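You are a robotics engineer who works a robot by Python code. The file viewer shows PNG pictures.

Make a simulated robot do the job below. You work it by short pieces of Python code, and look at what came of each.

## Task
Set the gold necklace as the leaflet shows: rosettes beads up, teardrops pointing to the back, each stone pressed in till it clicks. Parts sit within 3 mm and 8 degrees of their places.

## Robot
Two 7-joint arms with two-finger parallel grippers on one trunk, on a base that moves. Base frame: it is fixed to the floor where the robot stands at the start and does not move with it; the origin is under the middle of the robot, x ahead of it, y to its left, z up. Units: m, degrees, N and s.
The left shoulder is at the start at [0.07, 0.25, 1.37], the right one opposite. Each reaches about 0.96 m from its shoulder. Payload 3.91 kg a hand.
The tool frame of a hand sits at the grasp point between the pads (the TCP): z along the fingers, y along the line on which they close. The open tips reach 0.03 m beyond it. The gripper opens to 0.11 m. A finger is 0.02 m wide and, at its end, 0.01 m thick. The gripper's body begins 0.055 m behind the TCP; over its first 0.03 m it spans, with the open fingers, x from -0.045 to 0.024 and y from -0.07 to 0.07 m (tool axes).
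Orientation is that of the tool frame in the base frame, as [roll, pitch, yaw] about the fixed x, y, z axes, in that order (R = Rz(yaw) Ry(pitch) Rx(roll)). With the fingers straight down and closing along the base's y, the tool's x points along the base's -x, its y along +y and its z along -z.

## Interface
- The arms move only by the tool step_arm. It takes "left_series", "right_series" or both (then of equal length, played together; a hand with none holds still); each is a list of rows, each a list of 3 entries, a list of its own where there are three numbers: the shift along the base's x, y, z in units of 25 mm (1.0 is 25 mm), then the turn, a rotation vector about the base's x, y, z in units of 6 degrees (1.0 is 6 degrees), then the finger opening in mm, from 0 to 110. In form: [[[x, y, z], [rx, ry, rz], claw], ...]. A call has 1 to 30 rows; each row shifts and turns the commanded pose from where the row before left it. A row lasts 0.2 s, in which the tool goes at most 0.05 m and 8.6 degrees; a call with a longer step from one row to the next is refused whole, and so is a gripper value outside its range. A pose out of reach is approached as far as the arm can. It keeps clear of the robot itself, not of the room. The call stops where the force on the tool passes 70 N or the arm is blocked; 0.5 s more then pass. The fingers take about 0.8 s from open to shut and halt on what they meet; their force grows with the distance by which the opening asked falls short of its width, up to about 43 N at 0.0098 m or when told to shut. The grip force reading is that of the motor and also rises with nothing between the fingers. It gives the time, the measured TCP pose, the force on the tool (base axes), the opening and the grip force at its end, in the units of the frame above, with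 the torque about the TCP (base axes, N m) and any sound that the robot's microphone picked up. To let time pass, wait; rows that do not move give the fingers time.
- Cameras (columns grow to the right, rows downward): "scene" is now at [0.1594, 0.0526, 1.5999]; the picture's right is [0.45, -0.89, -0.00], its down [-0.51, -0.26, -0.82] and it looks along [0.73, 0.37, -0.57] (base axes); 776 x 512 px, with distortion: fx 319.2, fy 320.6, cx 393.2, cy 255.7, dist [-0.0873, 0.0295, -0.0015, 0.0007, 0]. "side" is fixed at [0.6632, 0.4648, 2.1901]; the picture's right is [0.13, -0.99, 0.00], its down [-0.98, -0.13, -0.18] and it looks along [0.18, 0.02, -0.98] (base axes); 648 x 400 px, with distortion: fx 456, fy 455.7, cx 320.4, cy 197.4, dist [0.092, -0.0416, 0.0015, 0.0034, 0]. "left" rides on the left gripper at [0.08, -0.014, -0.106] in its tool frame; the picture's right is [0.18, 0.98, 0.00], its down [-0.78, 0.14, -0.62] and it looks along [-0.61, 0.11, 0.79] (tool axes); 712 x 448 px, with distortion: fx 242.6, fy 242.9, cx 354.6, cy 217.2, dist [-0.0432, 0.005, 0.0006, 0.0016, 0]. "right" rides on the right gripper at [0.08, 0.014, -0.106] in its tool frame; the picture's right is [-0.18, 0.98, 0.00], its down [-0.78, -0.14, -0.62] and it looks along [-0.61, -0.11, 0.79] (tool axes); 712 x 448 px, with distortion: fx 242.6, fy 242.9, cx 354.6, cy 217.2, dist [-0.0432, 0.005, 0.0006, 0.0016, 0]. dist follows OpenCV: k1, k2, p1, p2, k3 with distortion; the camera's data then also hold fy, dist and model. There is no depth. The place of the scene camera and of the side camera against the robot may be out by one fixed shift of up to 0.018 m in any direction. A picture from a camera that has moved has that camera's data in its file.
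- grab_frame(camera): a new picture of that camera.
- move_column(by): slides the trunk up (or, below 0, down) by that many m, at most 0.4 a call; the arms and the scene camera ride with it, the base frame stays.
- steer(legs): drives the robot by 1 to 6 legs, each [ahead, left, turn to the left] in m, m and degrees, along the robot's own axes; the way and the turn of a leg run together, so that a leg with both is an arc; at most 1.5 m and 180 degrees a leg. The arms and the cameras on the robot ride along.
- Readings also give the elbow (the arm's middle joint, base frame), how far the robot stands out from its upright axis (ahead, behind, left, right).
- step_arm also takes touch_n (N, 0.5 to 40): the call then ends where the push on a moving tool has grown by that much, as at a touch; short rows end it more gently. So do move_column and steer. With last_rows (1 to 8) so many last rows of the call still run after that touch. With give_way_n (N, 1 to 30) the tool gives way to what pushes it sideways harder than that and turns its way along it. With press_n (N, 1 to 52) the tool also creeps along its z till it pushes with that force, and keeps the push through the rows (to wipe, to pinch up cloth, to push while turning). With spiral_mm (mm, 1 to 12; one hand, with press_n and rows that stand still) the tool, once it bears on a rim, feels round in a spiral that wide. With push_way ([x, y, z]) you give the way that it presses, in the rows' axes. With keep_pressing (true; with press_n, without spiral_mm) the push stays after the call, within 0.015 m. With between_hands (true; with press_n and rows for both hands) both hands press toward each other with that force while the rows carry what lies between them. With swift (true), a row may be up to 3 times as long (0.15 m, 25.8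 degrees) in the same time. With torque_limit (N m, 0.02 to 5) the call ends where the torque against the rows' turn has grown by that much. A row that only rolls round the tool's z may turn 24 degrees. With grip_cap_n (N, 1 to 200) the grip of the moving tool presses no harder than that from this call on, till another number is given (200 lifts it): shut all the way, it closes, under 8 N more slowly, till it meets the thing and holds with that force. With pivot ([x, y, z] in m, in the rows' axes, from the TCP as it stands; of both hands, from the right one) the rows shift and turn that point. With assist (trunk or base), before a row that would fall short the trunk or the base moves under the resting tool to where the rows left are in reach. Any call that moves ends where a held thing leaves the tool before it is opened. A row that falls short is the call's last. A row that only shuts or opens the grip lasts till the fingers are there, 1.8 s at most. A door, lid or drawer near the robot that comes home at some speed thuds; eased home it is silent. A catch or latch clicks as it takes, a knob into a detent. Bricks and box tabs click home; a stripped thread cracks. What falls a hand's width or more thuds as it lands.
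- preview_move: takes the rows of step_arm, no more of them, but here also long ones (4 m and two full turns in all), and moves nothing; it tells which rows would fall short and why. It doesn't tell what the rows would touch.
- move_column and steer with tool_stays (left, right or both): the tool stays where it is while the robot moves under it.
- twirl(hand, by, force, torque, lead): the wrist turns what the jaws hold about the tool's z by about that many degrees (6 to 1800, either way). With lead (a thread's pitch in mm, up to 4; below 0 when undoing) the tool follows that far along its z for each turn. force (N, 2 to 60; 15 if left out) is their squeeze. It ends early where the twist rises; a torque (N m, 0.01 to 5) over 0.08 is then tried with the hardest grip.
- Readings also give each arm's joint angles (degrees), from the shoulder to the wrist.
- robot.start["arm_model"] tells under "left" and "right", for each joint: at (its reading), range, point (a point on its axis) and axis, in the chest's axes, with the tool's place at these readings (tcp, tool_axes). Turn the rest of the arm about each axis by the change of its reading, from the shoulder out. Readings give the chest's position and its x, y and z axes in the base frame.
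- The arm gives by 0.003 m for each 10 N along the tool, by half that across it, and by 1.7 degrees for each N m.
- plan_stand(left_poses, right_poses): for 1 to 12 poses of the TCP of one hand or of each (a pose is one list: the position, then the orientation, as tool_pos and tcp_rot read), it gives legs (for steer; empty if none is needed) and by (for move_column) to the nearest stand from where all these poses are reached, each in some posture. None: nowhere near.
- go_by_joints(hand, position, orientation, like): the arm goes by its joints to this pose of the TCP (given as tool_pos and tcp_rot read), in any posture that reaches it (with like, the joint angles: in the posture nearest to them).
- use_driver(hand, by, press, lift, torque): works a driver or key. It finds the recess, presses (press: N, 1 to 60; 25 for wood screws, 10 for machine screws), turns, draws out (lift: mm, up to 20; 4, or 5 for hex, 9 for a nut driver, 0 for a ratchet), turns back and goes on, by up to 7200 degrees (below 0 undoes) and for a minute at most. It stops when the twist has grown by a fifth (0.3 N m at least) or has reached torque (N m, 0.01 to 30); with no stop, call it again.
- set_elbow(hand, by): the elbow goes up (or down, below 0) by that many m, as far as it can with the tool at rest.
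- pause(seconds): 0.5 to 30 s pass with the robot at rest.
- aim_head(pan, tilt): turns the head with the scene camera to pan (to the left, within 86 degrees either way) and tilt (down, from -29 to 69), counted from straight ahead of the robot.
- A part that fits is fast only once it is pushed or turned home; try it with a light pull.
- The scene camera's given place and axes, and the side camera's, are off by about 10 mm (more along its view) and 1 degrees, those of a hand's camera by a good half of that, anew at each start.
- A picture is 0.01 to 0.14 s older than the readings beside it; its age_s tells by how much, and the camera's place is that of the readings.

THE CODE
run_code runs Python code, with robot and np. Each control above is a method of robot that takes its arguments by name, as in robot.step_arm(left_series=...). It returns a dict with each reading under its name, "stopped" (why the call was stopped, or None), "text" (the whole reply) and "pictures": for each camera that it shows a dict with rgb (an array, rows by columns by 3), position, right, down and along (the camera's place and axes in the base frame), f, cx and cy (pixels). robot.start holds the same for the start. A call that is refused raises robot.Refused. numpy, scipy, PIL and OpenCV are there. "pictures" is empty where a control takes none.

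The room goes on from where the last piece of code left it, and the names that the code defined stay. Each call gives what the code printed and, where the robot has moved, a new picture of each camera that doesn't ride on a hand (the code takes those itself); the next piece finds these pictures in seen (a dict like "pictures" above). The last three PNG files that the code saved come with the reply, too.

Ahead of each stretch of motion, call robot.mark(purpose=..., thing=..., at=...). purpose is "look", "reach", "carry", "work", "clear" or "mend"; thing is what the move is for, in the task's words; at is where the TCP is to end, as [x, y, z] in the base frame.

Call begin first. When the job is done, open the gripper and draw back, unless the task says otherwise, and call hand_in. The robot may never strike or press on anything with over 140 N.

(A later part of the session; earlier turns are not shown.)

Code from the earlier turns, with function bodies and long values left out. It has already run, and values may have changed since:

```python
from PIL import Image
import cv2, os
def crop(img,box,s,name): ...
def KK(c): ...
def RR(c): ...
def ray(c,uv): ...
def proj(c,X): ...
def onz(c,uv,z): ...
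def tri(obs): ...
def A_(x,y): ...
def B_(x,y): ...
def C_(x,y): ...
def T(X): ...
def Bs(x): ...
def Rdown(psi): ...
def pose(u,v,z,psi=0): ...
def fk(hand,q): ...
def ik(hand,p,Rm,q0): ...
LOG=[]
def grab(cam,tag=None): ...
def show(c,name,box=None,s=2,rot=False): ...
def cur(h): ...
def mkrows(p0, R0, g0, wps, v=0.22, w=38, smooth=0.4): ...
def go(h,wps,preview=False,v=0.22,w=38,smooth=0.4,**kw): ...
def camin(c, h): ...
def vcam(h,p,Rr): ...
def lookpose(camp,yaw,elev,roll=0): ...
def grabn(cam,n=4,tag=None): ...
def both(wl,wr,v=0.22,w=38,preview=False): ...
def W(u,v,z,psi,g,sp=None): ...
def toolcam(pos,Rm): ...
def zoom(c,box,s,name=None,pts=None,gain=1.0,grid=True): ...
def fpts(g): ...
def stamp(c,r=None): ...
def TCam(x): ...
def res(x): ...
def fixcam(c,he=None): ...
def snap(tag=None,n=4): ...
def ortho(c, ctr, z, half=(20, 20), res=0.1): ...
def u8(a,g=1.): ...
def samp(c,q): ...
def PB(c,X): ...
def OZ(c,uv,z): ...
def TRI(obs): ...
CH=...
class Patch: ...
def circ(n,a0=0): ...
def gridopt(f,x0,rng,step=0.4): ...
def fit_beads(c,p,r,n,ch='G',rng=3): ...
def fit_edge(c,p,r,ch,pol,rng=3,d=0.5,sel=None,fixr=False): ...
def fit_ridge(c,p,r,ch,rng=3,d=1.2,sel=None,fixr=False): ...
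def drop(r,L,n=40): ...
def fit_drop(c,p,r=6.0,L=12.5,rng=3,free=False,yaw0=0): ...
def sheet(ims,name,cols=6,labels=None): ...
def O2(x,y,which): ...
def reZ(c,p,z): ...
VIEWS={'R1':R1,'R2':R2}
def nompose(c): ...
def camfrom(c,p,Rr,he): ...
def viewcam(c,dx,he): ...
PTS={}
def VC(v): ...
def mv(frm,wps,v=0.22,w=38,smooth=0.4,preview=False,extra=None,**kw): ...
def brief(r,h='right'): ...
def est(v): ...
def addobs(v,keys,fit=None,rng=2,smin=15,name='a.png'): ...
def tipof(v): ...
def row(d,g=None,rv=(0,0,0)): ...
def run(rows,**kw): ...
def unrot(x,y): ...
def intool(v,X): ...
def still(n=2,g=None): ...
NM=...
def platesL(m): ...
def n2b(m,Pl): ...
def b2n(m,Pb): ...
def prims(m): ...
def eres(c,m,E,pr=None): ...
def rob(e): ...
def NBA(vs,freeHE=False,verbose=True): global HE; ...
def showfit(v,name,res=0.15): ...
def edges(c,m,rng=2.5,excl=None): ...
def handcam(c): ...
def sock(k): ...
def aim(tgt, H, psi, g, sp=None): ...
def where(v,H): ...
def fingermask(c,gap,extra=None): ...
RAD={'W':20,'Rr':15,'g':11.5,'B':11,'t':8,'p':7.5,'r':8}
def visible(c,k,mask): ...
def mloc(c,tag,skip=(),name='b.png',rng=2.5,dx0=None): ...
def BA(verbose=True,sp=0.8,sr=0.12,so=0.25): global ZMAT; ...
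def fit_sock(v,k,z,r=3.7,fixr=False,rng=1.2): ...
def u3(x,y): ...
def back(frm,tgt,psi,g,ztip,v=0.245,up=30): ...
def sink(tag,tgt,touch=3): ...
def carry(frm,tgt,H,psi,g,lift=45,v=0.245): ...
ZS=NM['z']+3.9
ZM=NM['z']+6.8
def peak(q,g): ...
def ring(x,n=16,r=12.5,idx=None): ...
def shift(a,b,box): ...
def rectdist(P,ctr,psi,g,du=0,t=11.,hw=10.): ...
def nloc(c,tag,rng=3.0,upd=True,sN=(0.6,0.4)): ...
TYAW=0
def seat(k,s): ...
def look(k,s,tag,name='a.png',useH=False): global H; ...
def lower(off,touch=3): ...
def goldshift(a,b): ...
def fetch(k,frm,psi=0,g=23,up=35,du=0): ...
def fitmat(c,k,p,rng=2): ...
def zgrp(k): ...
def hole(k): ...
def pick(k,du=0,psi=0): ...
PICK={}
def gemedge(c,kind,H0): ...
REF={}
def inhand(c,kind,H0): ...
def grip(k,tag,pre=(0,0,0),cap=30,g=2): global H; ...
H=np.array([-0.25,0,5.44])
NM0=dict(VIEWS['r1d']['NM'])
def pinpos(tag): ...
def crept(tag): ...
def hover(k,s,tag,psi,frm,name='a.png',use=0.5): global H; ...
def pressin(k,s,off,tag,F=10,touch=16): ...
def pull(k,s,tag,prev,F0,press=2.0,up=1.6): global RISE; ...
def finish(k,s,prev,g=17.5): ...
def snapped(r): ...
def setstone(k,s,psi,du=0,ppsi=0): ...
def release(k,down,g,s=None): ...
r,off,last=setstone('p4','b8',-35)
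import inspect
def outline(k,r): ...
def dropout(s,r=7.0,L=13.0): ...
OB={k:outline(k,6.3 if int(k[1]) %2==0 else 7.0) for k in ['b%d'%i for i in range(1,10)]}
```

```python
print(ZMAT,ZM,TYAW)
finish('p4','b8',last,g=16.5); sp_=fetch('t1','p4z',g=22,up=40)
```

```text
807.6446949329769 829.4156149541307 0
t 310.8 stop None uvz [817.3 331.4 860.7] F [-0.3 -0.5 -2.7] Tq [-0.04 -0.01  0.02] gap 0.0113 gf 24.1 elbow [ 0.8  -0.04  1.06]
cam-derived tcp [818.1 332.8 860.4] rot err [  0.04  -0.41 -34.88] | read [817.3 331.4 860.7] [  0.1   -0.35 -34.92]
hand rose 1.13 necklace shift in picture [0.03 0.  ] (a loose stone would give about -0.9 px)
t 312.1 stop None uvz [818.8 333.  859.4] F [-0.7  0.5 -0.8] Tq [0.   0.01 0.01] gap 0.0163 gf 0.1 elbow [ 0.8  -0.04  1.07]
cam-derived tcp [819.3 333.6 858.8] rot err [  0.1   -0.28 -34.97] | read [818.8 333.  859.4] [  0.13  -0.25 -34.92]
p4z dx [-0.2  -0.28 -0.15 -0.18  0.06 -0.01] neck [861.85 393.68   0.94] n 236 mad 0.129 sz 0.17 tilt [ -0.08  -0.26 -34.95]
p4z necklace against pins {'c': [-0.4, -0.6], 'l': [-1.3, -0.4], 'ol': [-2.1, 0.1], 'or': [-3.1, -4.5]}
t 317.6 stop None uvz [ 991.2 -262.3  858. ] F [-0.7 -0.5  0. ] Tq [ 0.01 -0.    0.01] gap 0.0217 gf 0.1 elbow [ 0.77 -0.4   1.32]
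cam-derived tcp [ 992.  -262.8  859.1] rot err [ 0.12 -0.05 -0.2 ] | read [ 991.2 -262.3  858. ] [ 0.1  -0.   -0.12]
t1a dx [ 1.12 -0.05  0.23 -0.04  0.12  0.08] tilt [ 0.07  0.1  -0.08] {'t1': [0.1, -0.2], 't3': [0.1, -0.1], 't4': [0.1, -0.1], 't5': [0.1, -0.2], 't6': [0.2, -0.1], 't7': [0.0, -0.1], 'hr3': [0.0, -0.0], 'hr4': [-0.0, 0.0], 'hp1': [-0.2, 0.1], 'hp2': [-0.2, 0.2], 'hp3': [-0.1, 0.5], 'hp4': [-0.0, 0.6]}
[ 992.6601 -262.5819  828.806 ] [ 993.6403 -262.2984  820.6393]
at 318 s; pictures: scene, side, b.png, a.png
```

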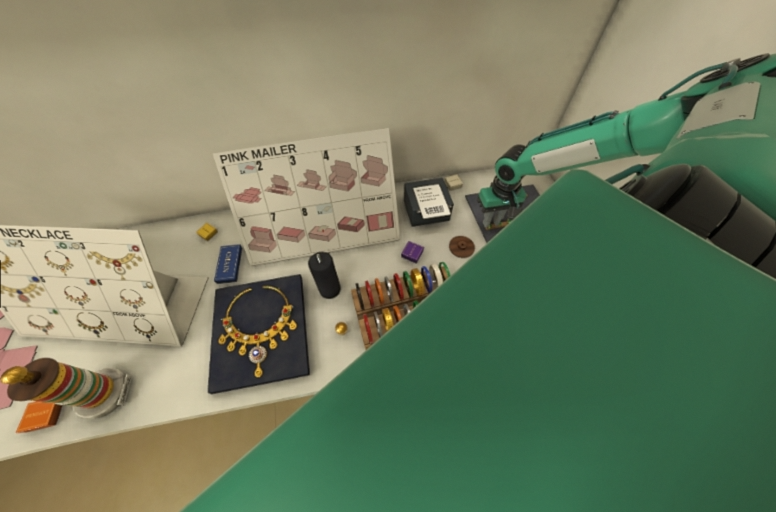

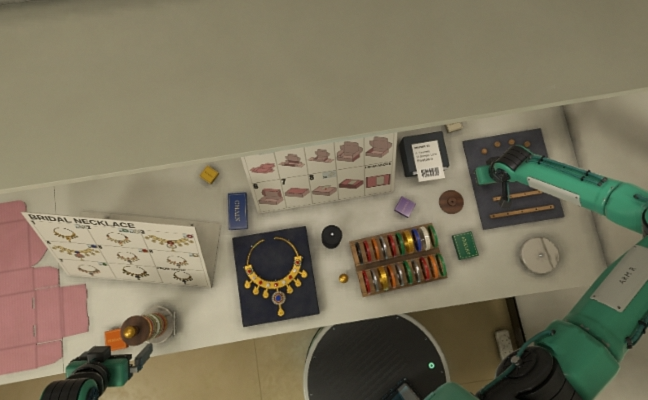

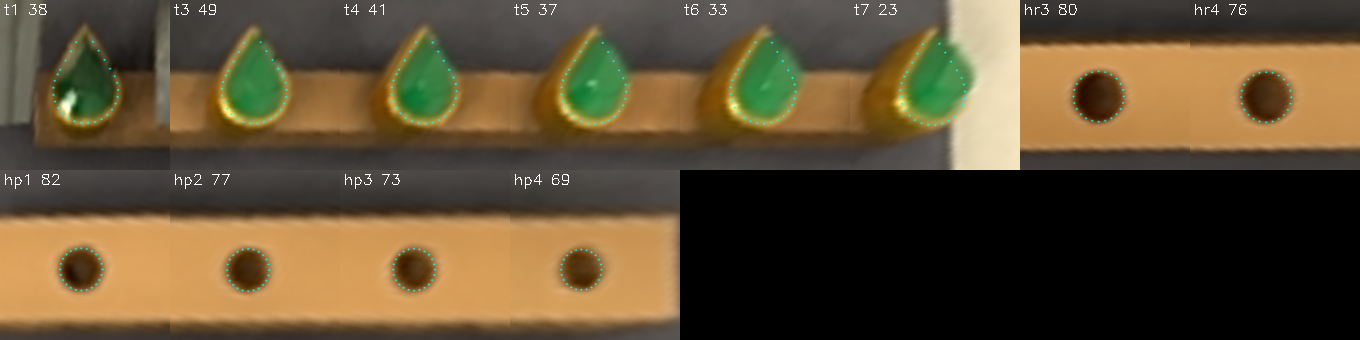

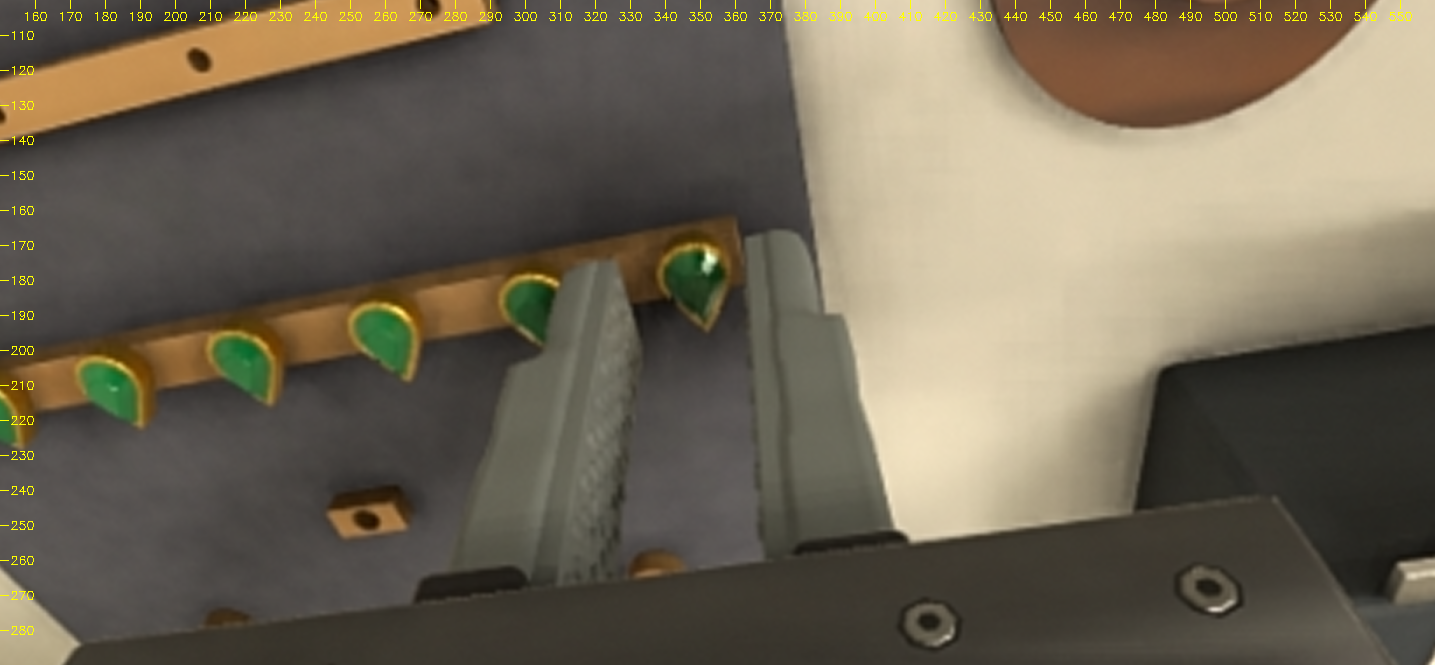

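```python
import copy
NMsave=dict(NM); res={}
ims=[];lab=[]
for tag in ['r1z','r2z','r3z','r4z','r5z','p1z','p2z','p3z','p4z','Bi','N4','p4d','p1d']:
    c=VIEWS[tag]
    if 'NM' not in c: print(tag,'no NM'); continue
    NM.update(c['NM']); vc=VC(tag); mask=fingermask(c,c['gap']*1000)
    for s in ['d1','d2','d3','d4','d5','d6','d7']:
        p=np.r_[sock(s),ZS]; q=PB(vc,np.c_[sock(s)+7*circ(12),np.full(12,ZS)])
        if q.min()<5 or q[:,0].max()>700 or q[:,1].max()>440: continue
        qi=q.round().astype(int)
        if mask[qi[:,1],qi[:,0]].any(): continue
        o=fit_edge(vc,p,4.2,'R',1,1.5) if False else None
        im=np.clip(ortho(vc,p[:2],ZS,(9,9),0.1),0,255).astype(np.uint8).copy()
        for rr in (2.3,4.8):
            for d in circ(16): cv2.circle(im,(int(round(90-d[1]*rr*10)),int(round(90-d[0]*rr*10))),1,(0,255,255),-1)
        res.setdefault(s,[]).append((tag,im))
NM.update(NMsave)
rows_=[]
for s in res:
    L=res[s][:8]; r_=[cv2.putText(im.copy(),s+' '+t,(2,12),0,0.45,(255,255,255),1) for t,im in L]+[np.zeros((180,180,3),np.uint8)]*(8-len(L)); rows_.append(np.hstack(r_))
Image.fromarray(np.vstack(rows_)).save('c.png')
```

```text
Bi no NM
N4 no NM
at 318 s; pictures: c.png
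```

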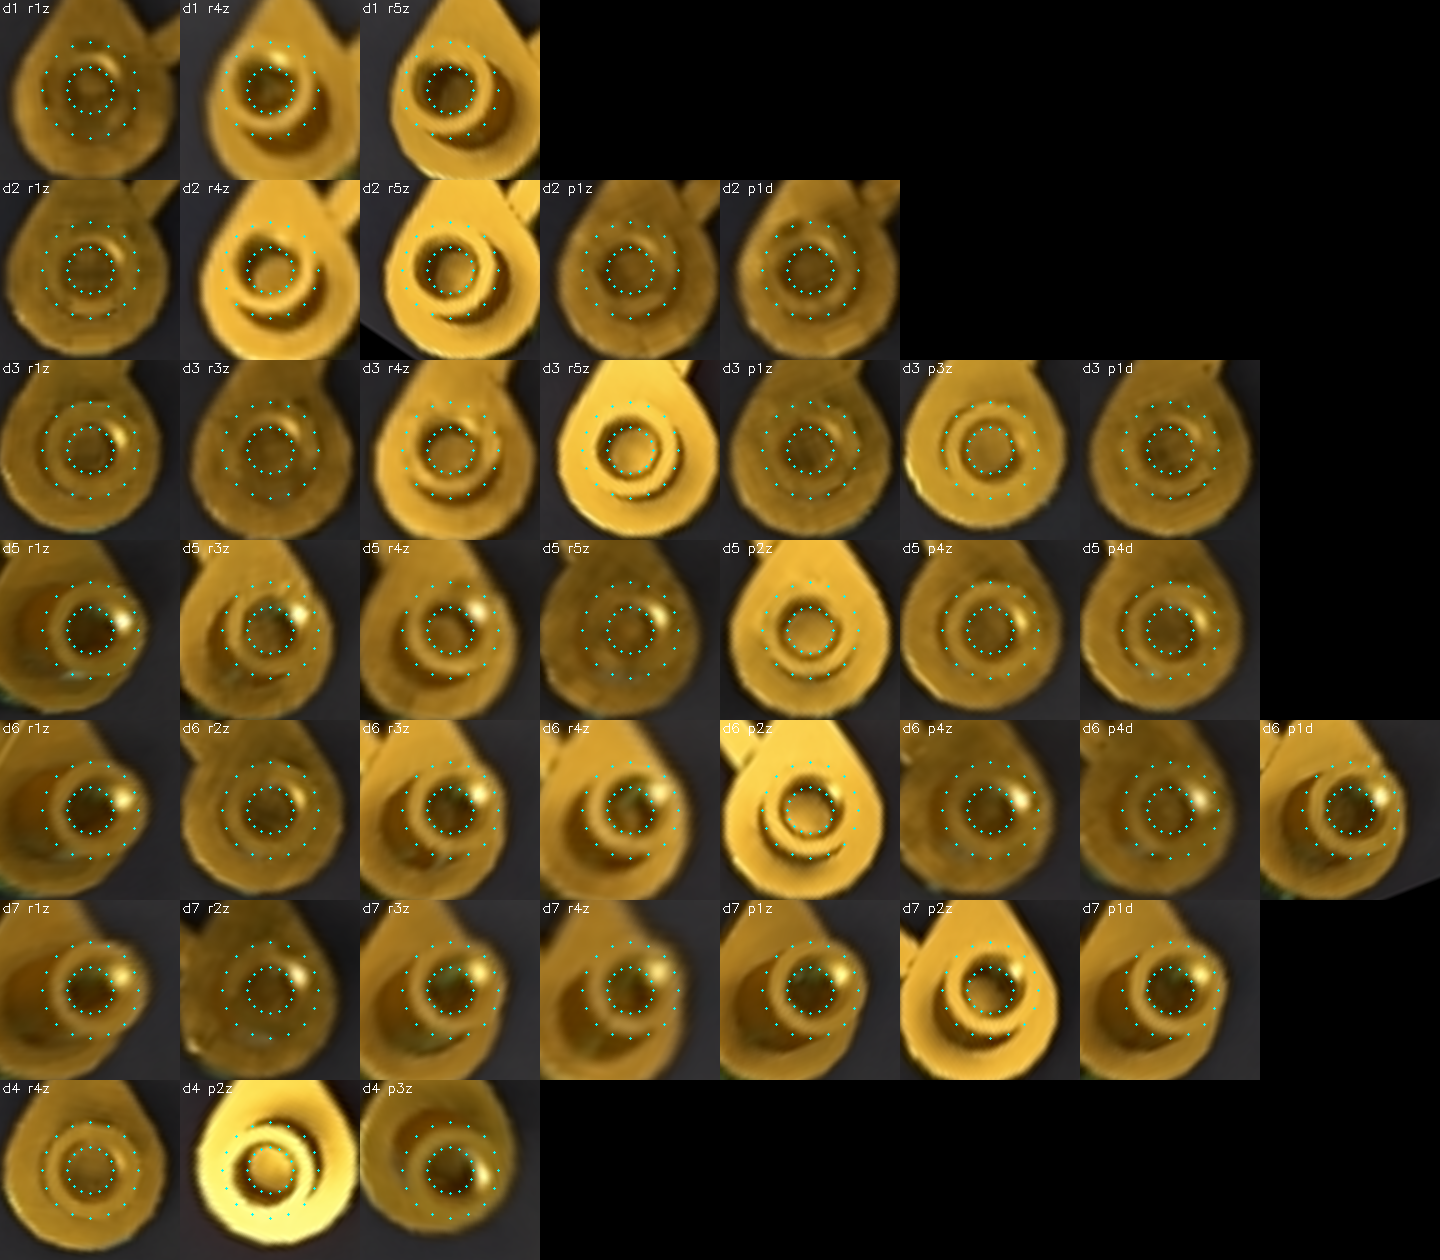

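```python
TYAW=0
pick('t1',0,0)
c=VIEWS['t1c']; o=inhand(c,'t',H); print('in hand',o['p'].round(2),round(o['s']),o['yaw'])
off=hover('t1','d1','t1d',0.5,'t1c',name='a.png',use=0)
Image.fromarray(np.hstack([o['im'],zoom(c,(310,155,390,230),260/75,None,None,1.3)[:260]])).save('b.png')
```

```text
sink [  0.92   0.52 -12.21]
t 319.0 stop None uvz [ 993.5 -261.9  846.7] F [0.5 0.7 0.2] Tq [0. 0. 0.] gap 0.0217 gf 0.1 elbow [ 0.77 -0.39  1.31]
cam-derived tcp [ 993.6 -261.   846.4] rot err [ 0.07 -0.02 -0.18] | read [ 993.5 -261.9  846.7] [ 0.1   0.1  -0.12]
t1b dx [ 0.11  0.01  0.14 -0.03  0.11  0.06] tilt [ 0.06  0.15 -0.08] {'t1': [0.1, -0.2], 't3': [0.1, -0.1], 't4': [0.1, -0.1], 't5': [0.2, -0.1], 't6': [0.1, -0.1], 't7': [-0.0, -0.2], 'hr3': [0.0, -0.0], 'hr4': [0.0, -0.1], 'hp1': [-0.2, 0.1], 'hp2': [-0.2, 0.3], 'hp3': [-0.1, 0.5], 'hp4': [-0.1, 0.6]}
off at grip [-0.01  0.63  1.  ]
t 320.8 stop None uvz [ 993.4 -262.1  847.1] F [ 0.  -0.5 -0.3] Tq [-0.    0.02  0.01] gap 0.0129 gf 24.6 elbow [ 0.77 -0.39  1.31]
cam-derived tcp [ 993.2 -260.8  846.7] rot err [ 0.08 -0.13 -0.08] | read [ 993.4 -262.1  847.1] [-0.   -0.2  -0.22]
t1c dx [ 0.43 -0.34  0.12 -0.04  0.09  0.01] tilt [-0.   -0.07 -0.14] {'t3': [0.2, -0.2], 't4': [0.2, -0.2], 't5': [0.1, -0.1], 't6': [0.0, -0.0], 't7': [-0.0, -0.1], 'hr3': [0.0, -0.1], 'hr4': [0.0, -0.1], 'hp1': [-0.1, 0.0], 'hp2': [-0.1, 0.2], 'hp3': [-0.1, 0.5], 'hp4': [-0.1, 0.6]}
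tips [ 993.78 -261.78  816.99] H [-0.2   0.    3.65]
in hand [ 0.54 -0.15  3.65] 26 1.3962611238134
t 327.2 stop None uvz [798.2 477.  866.9] F [-0.4  0.4 -0.3] Tq [ 0.   -0.02 -0.02] gap 0.0129 gf 24.4 elbow [0.78 0.1  1.1 ]
cam-derived tcp [798.2 477.8 865.7] rot err [0.3  0.   0.84] | read [798.2 477.  866.9] [0.3  0.   0.78]
t1d dx [ 0.21 -0.14  0.01 -0.07 -0.15 -0.01] neck [861.73 393.76   1.13] n 263 mad 0.159 sz 0.23 tilt [ 0.23 -0.14  0.8 ]
H at grip [-0.2   0.    3.65] seen [ 0.5  -0.13  3.65] 39 0.5227952986839485
off [-0.83  0.86  8.52]
at 327 s; pictures: scene, side, a.png, b.png
```

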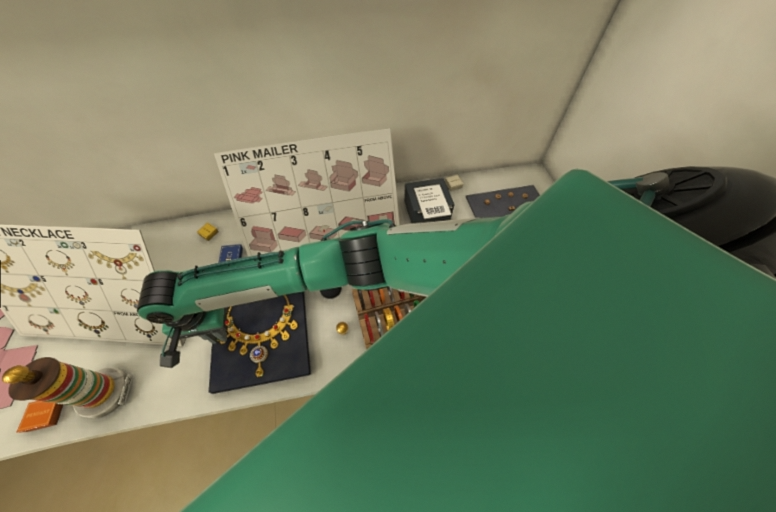

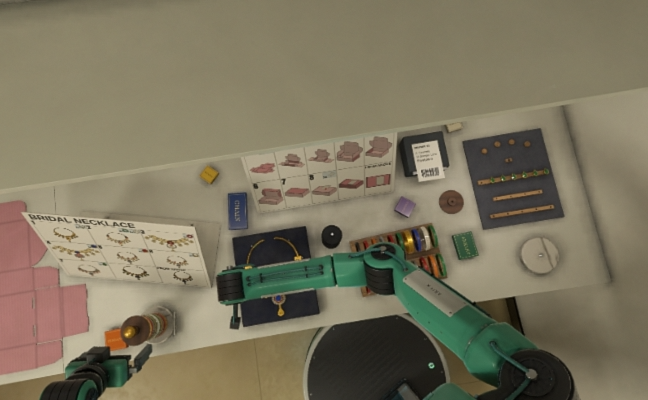

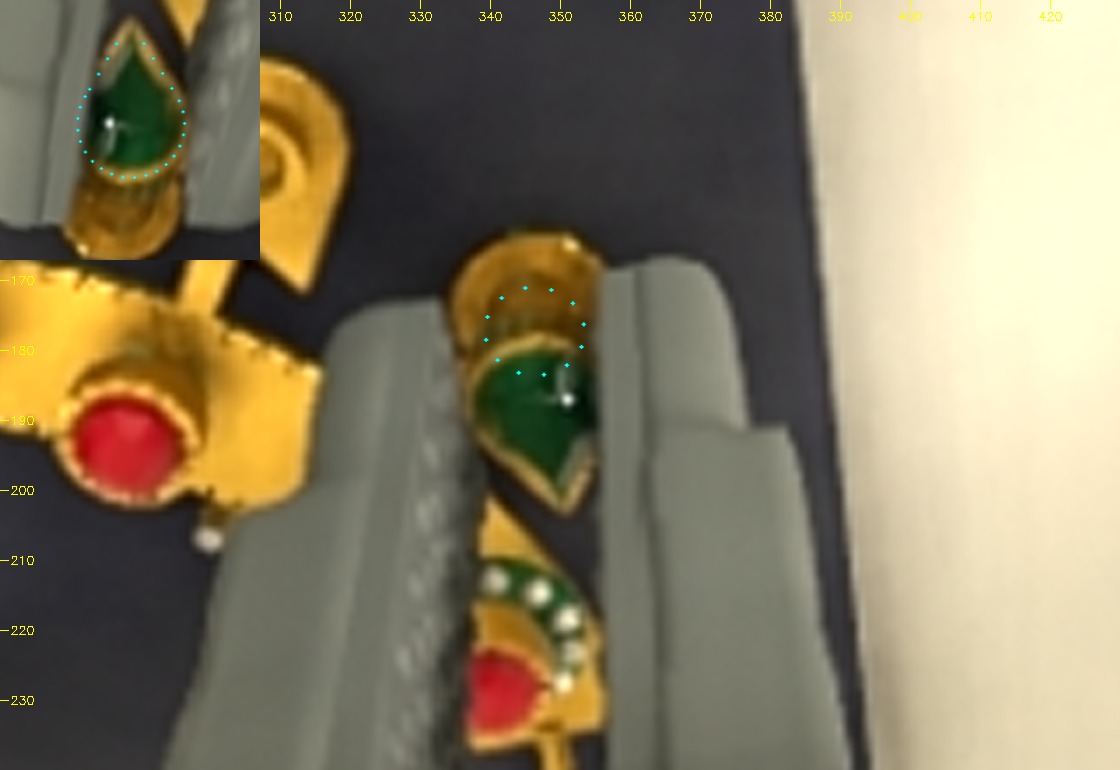

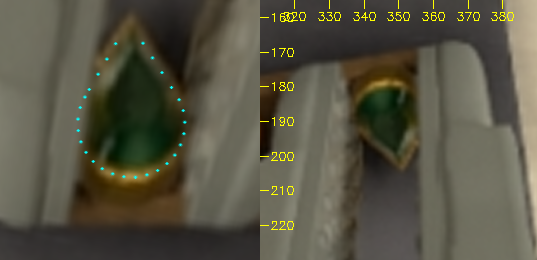

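```python
H[0]=0.2; off=where('t1d',H)-seat('t1','d1'); print(off)
def drop_in(k,s,off):
    r=lower(off); off=look(k,s,k+'e'); last=k+'e'
    if not snapped(r) and np.linalg.norm(off[:2])<0.7 and off[2]<3.0:
        r,off=pressin(k,s,off,k+'g'); last=k+'g'
    print('SNAP',snapped(r),last); return r,off,last
r,off,last=drop_in('t1','d1',off)
```

```text
[-0.432   0.8634  8.5162]
t 329.2 stop stopped in row 7 (right hand): the force on the tool changed by as much as was asked; the commanded pose now lies on the row's line, as far along as the tool got uvz [798.9 473.7 860.4] F [-0.   0.9 -0.4] Tq [ 0.02 -0.04 -0.02] gap 0.0129 gf 24.1 elbow [0.79 0.1  1.1 ]
   >> stopped in row 7 (right hand): the force on the tool changed by as much as was asked; the commanded pose now lies on the row's line, as far along as the tool got
cam-derived tcp [799.2 475.3 861.4] rot err [0.37 0.09 0.81] | read [798.9 473.7 860.4] [0.3  0.2  0.68]
t1e dx [ 0.24  0.9  -0.42 -0.08 -0.19  0.02] neck [861.6  393.26   1.24] n 245 mad 0.184 sz 0.24 tilt [ 0.25 -0.04  0.77]
seen H [ 0.52 -0.11  3.65] 39 0.13864993564119835 off [ 0.63 -0.36  2.66]
SNAP False t1e
at 329 s; pictures: scene, side, a.png
```

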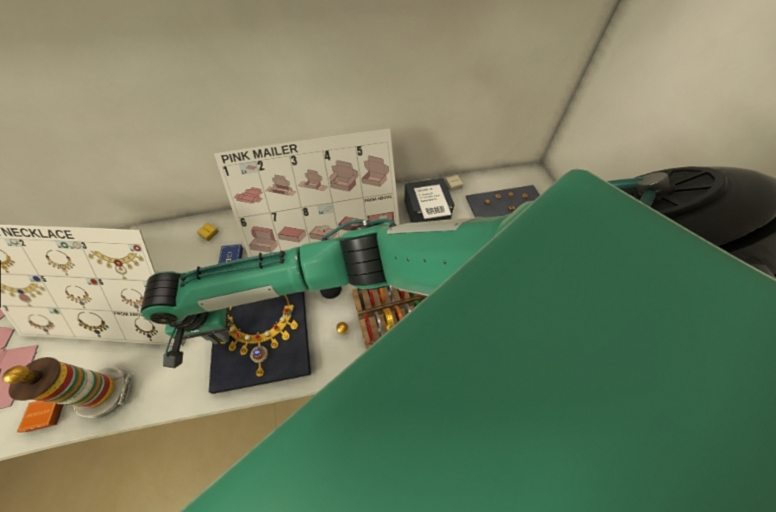

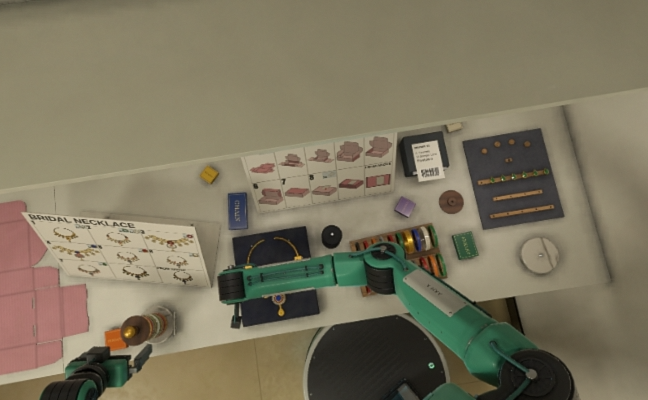

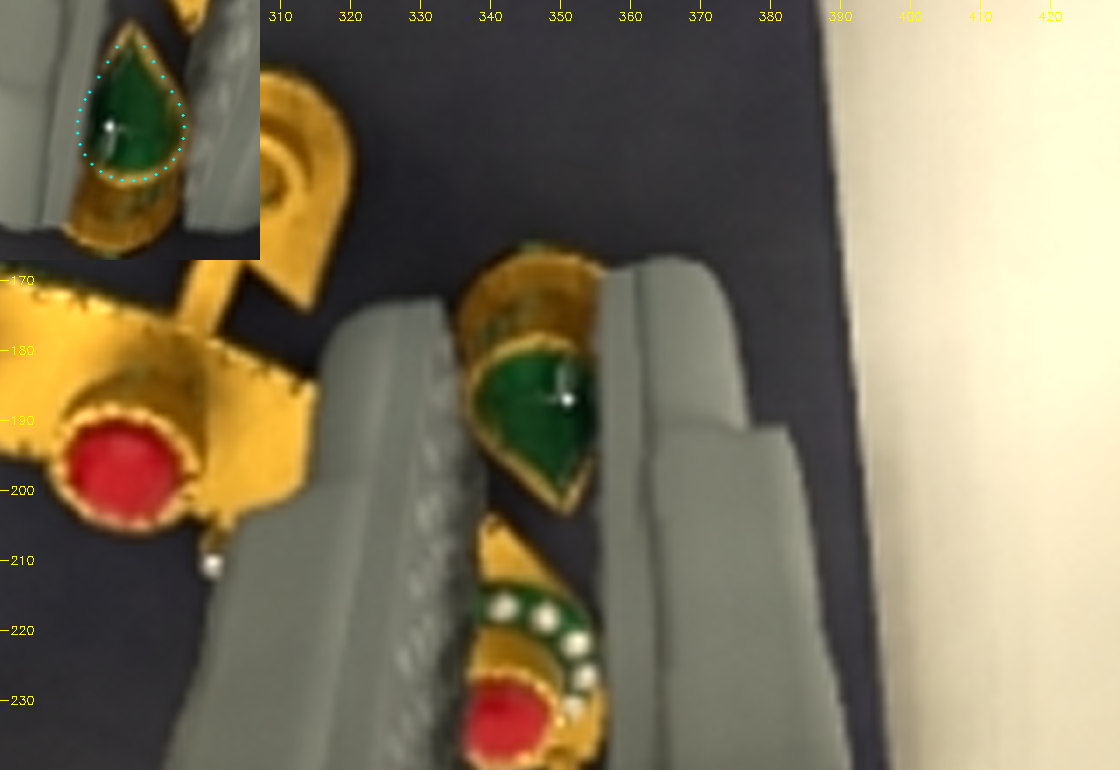

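```python
r,off=pressin('t1','d1',off,'t1g'); last='t1g'; print(snapped(r))
```

```text
t 330.9 stop None uvz [798.8 475.9 857.4] F [-1.5 -1.5 10.7] Tq [-0.04  0.02 -0.02] gap 0.0129 gf 23.9 elbow [0.78 0.1  1.09]
   >> heard: snap
cam-derived tcp [798.2 476.  858.3] rot err [ 0.36 -0.08  0.79] | read [798.8 475.9 857.4] [ 0.4  -0.1   0.68]
t1g dx [ 0.38 -0.07  0.66 -0.14 -0.1   0.01] neck [861.39 393.3    1.21] n 240 mad 0.156 sz 0.22 tilt [ 0.24 -0.18  0.75]
seen H [ 0.57 -0.12  3.65] 38 0.1292039225221886 off [0.46 0.05 0.71]
True
at 331 s; pictures: scene, side, a.png
```

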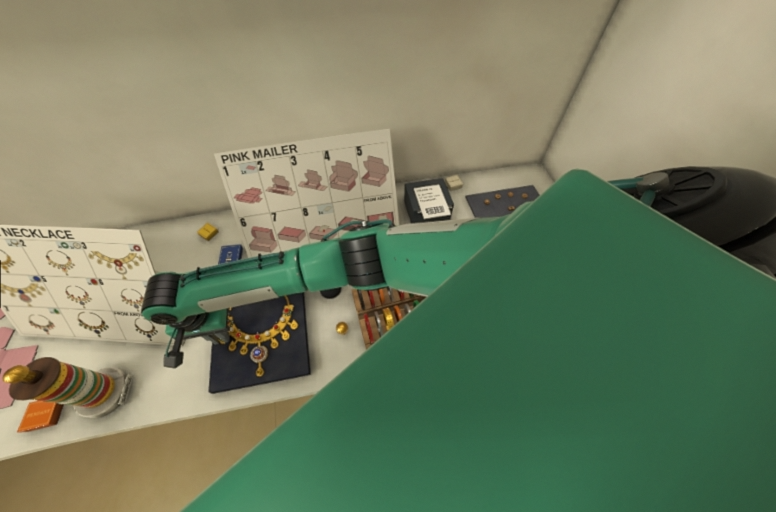

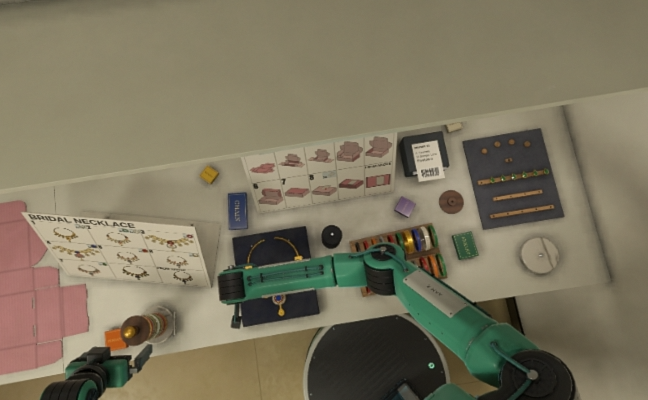

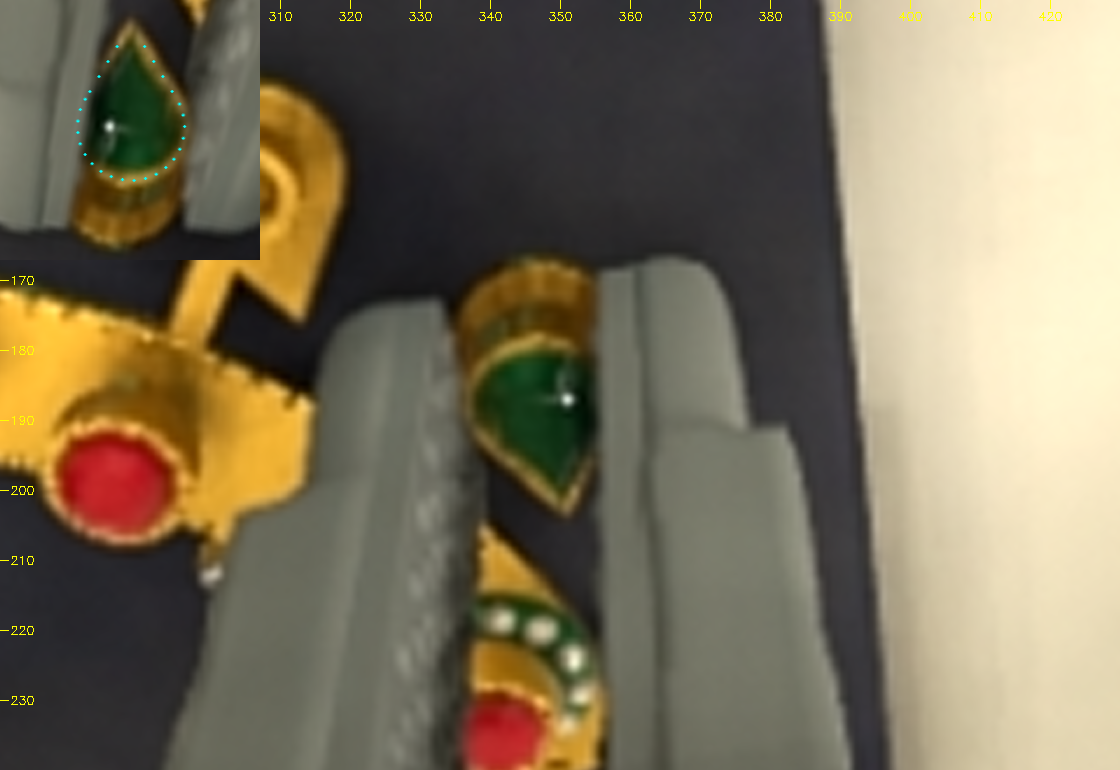

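```python
def inhand(c,kind,H0):
    if kind=='t':
        o=fit_drop(handcam(c),np.array([H0[0]+0.7,0,H0[2]]),rng=1.2,yaw0=TYAW); o['p'][0]-=0.65; return o
    u,s_,im=gemedge(c,kind,H0); return dict(p=np.array([u+REF.get(kind,0),0,H0[2]]),s=s_,im=im)
Pp=np.vstack([drop(7,13)[0],[13,0]])
for ps in (0,-15,15): print(ps,[round(float(rectdist(Pp+[0,dv],np.zeros(2),ps,21)),1) for dv in (32,-32,0)])
finish('t1','d1',last,g=17.5); sp_=fetch('t2','t1z',g=22,up=40)
```

```text
0 [3.5, 3.5, 3.5]
-15 [2.4, 2.4, 3.5]
15 [2.4, 2.4, 3.5]
t 332.2 stop None uvz [798.9 476.  859. ] F [-0.2 -0.7 -1.9] Tq [ 0.07 -0.02 -0.03] gap 0.0129 gf 24.3 elbow [0.78 0.1  1.09]
cam-derived tcp [799.6 476.8 860.9] rot err [ 0.47 -0.08  0.79] | read [798.9 476.  859. ] [0.4  0.   0.68]
hand rose 2.09 necklace shift in picture [ 0.05 -0.13] (a loose stone would give about -1.7 px)
t 333.6 stop None uvz [801.3 476.2 858.2] F [-0.5 -0.3  0.6] Tq [0.01 0.03 0.01] gap 0.0176 gf 0.1 elbow [0.78 0.11 1.1 ]
   >> heard: pop
cam-derived tcp [802.9 476.9 857.5] rot err [ 0.15  0.02 -0.04] | read [801.3 476.2 858.2] [ 0.1  -0.   -0.12]
t1z dx [-0.75  0.04  0.41 -0.09 -0.1  -0.02] neck [862.56 393.23   0.71] n 237 mad 0.151 sz 0.19 tilt [ 0.04 -0.09 -0.09]
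t1z necklace against pins {'c': [0.5, -0.7], 'r': [1.0, -0.4]}
t 339.7 stop None uvz [ 992.2 -293.5  855.7] F [-0.1 -0.7 -0.2] Tq [-0.01 -0.01  0.  ] gap 0.0215 gf 0.1 elbow [ 0.77 -0.4   1.32]
cam-derived tcp [ 992.2 -292.5  857.5] rot err [ 0.35  0.05 -0.04] | read [ 992.2 -293.5  855.7] [ 0.2  -0.   -0.12]
t2a dx [ 1.09 -0.84  1.25  0.02  0.16  0.03] tilt [ 0.29  0.18 -0.05] {'t4': [0.2, -0.1], 't5': [0.2, -0.2], 't6': [0.2, -0.2], 't2': [0.2, -0.1], 't7': [0.2, -0.2], 'hr3': [-0.0, 0.0], 'hr4': [0.0, -0.0], 'hr5': [0.0, 0.0], 'hp1': [-0.0, -0.0], 'hp2': [-0.1, 0.2], 'hp3': [-0.1, 0.3], 'hp4': [-0.1, 0.4], 'ht1': [-0.3, -0.2]}
[ 993.2331 -293.7135  827.8702] [ 994.0001 -294.3245  820.6393]
at 340 s; pictures: scene, side, b.png, a.png
```

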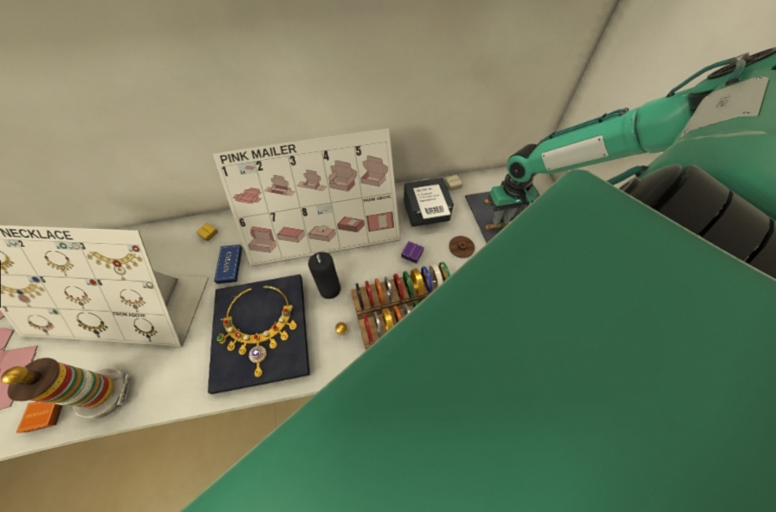

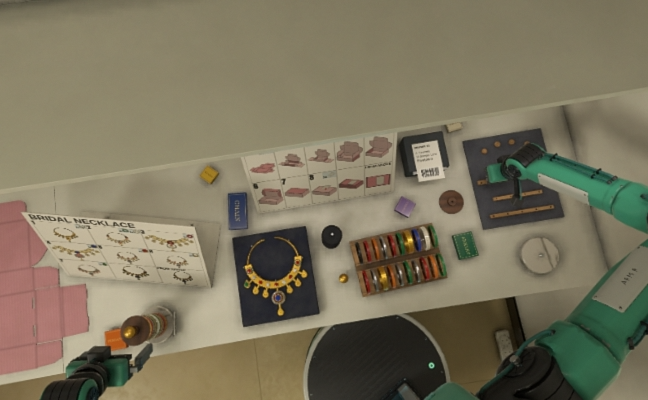

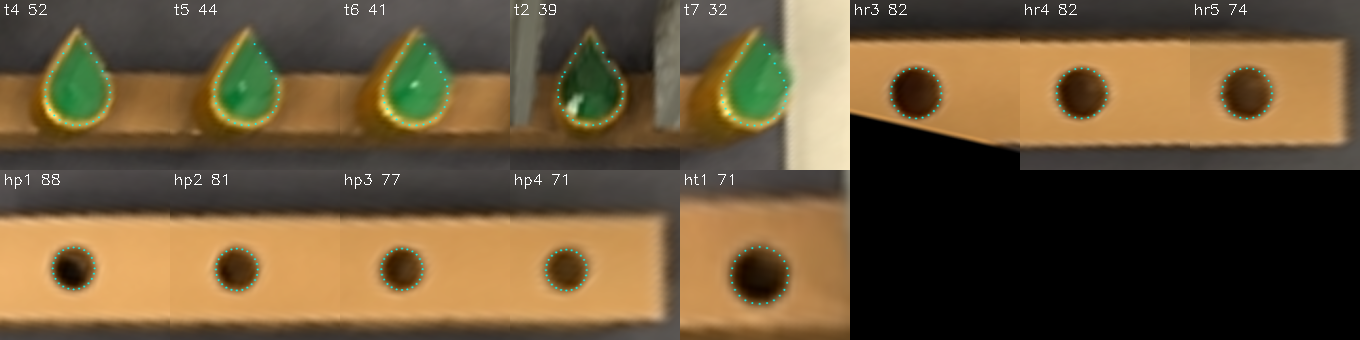

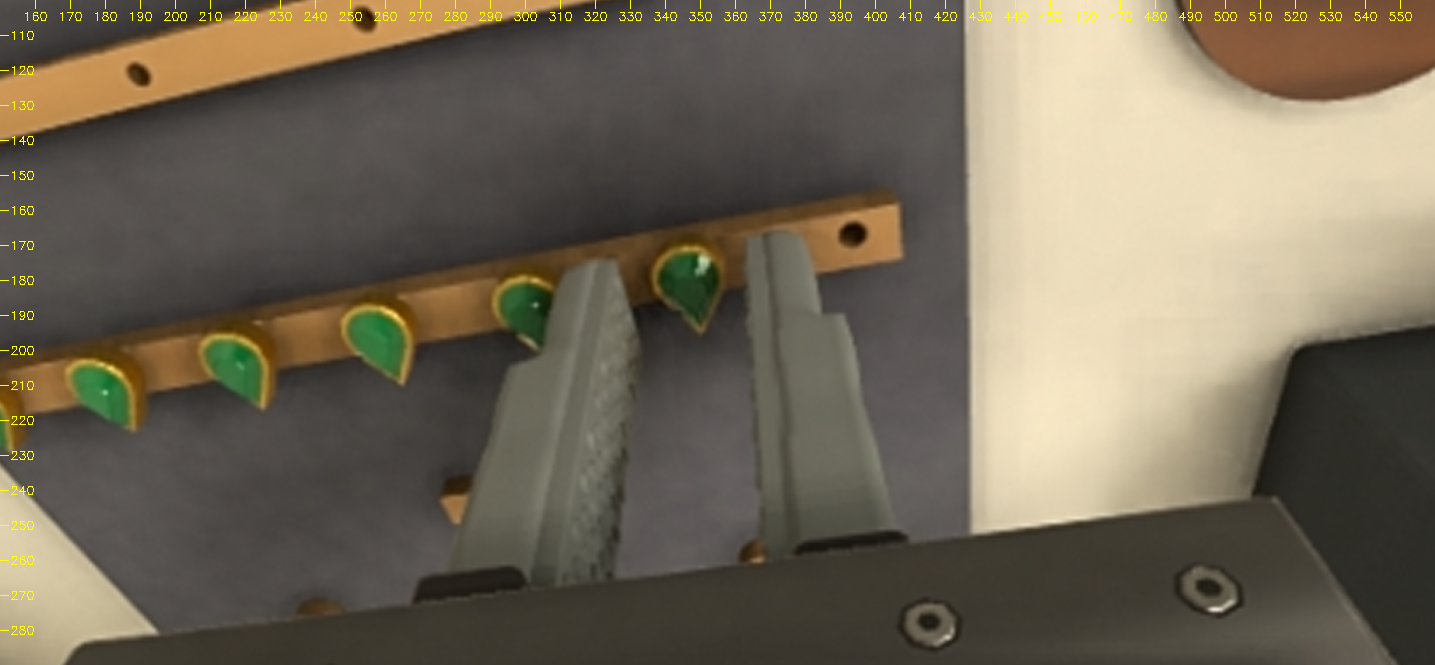

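```python
ims=[zoom(VIEWS[t],(230,130,410,260),4,None,None,1.3) for t in ('t1g','t1f','t1z')]
Image.fromarray(np.vstack([np.hstack(ims[:2]),np.hstack([ims[2],ims[2]*0])])).save('a.png')
print(LOG[-6:] if len(str(LOG[-6:]))<3000 else str(LOG[-3:])[:3000])
sc=seen['scene']; zoom(sc,(195,280,320,390),8,'b.png')
```

```text
[{'position': array([0.5459, 0.677 , 0.9669]), 'right': array([-0.1283,  0.9917,  0.0078]), 'down': array([0.7828, 0.0964, 0.6148]), 'along': array([ 0.6089,  0.085 , -0.7886]), 'f': 242.6, 'cx': 354.6, 'cy': 217.2, 'fy': 242.9, 'dist': array([-0.0432,  0.005 ,  0.0006,  0.0016,  0.    ]), 'model': 'radial', 'age_s': 0.086, 'rgb': array([[[169, 160, 131],
        [168, 159, 131],
        [168, 159, 131],
        ...,
        [146, 135, 108],
        [143, 133, 107],
        [141, 131, 105]],

       [[167, 158, 130],
        [167, 158, 130],
        [168, 158, 130],
        ...,
        [145, 135, 108],
        [140, 130, 105],
        [139, 129, 104]],

       [[168, 158, 130],
        [167, 157, 129],
        [166, 157, 128],
        ...,
        [143, 134, 107],
        [139, 129, 104],
        [138, 128, 103]],

       ...,

       [[ 91,  84,  73],
        [100,  93,  82],
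        [107, 100,  88],
        ...,
        [226, 211, 177],
        [226, 211, 177],
        [227, 212, 178]],

       [[167, 159, 149],
        [141, 134, 123],
        [ 91,  84,  72],
        ...,
        [226, 211, 177],
        [227, 212, 178],
        [227, 212, 178]],

       [[ 68,  62,  53],
        [ 62,  56,  45],
        [ 56,  50,  38],
        ...,
        [227, 212, 178],
        [227, 212, 178],
        [228, 212, 178]]], shape=(448, 712, 3), dtype=uint8), 'cam': 'right', 'tag': 't1f', 'f32': array([[[169.  , 159.5 , 131.25],
        [168.25, 159.25, 131.25],
        [168.25, 158.75, 131.  ],
        ...,
        [145.5 , 135.  , 108.25],
        [143.  , 133.  , 106.75],
        [140.5 , 130.5 , 105.  ]],

       [[167.25, 157.5 , 129.5 ],
        [167.25, 158.  , 129.75],
        [167.5 , 158.  , 130.25],
        ...,
        [144.5 , 134.5 , 108.  ],
        [140.25, 130.25, 104.5 ],
        [138.75, 129.  , 103.5 ]],

       [[167.75, 157.75, 130.25],
        [166.75, 157.  , 129.25],
        [166.  , 156.5 , 128.25],
        ...,
        [143.25, 133.5 , 107.25],
        [139.  , 129.25, 103.5 ],
        [138.  , 128.25, 103.25]],

       ...,

       [[ 90.75,  83.5 ,  73.25],
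        [100.25,  93.  ,  82.25],
        [107.  ,  99.75,  88.25],
        ...,
        [226.25, 211.  , 177.25],
        [226.25, 211.  , 177.  ],
        [226.5 , 212.25, 177.5 ]],

       [[166.5 , 158.75, 148.75],
        [141.  , 133.5 , 123.  ],
        [ 90.5 ,  83.75,  72.25],
        ...,
        [226.  , 210.75, 177.  ],
        [227.25, 212.  , 177.75],
        [226.75, 211.75, 177.75]],

       [[ 68.  ,  61.75,  52.5 ],
        [ 61.75,  55.75,  45.25],
        [ 56.  ,  50.  ,  38.25],
        ...,
        [227.25, 212.  , 177.75],
        [227.25, 212.  , 178.  ],
        [227.5 , 212.25, 178.25]]], shape=(448, 712, 3), dtype=float32), 'tp': array([0.6258, 0.6878, 0.859 ]), 'tr': Rotation.from_matrix(array([[-0.9532, -0.3024, -0.0021],
                            [-0.3024,  0.9532,  0.0067],
                            [-0.    ,  0.007 , -1.    ]])), 'q': arra
at 340 s; pictures: a.png, b.png
```

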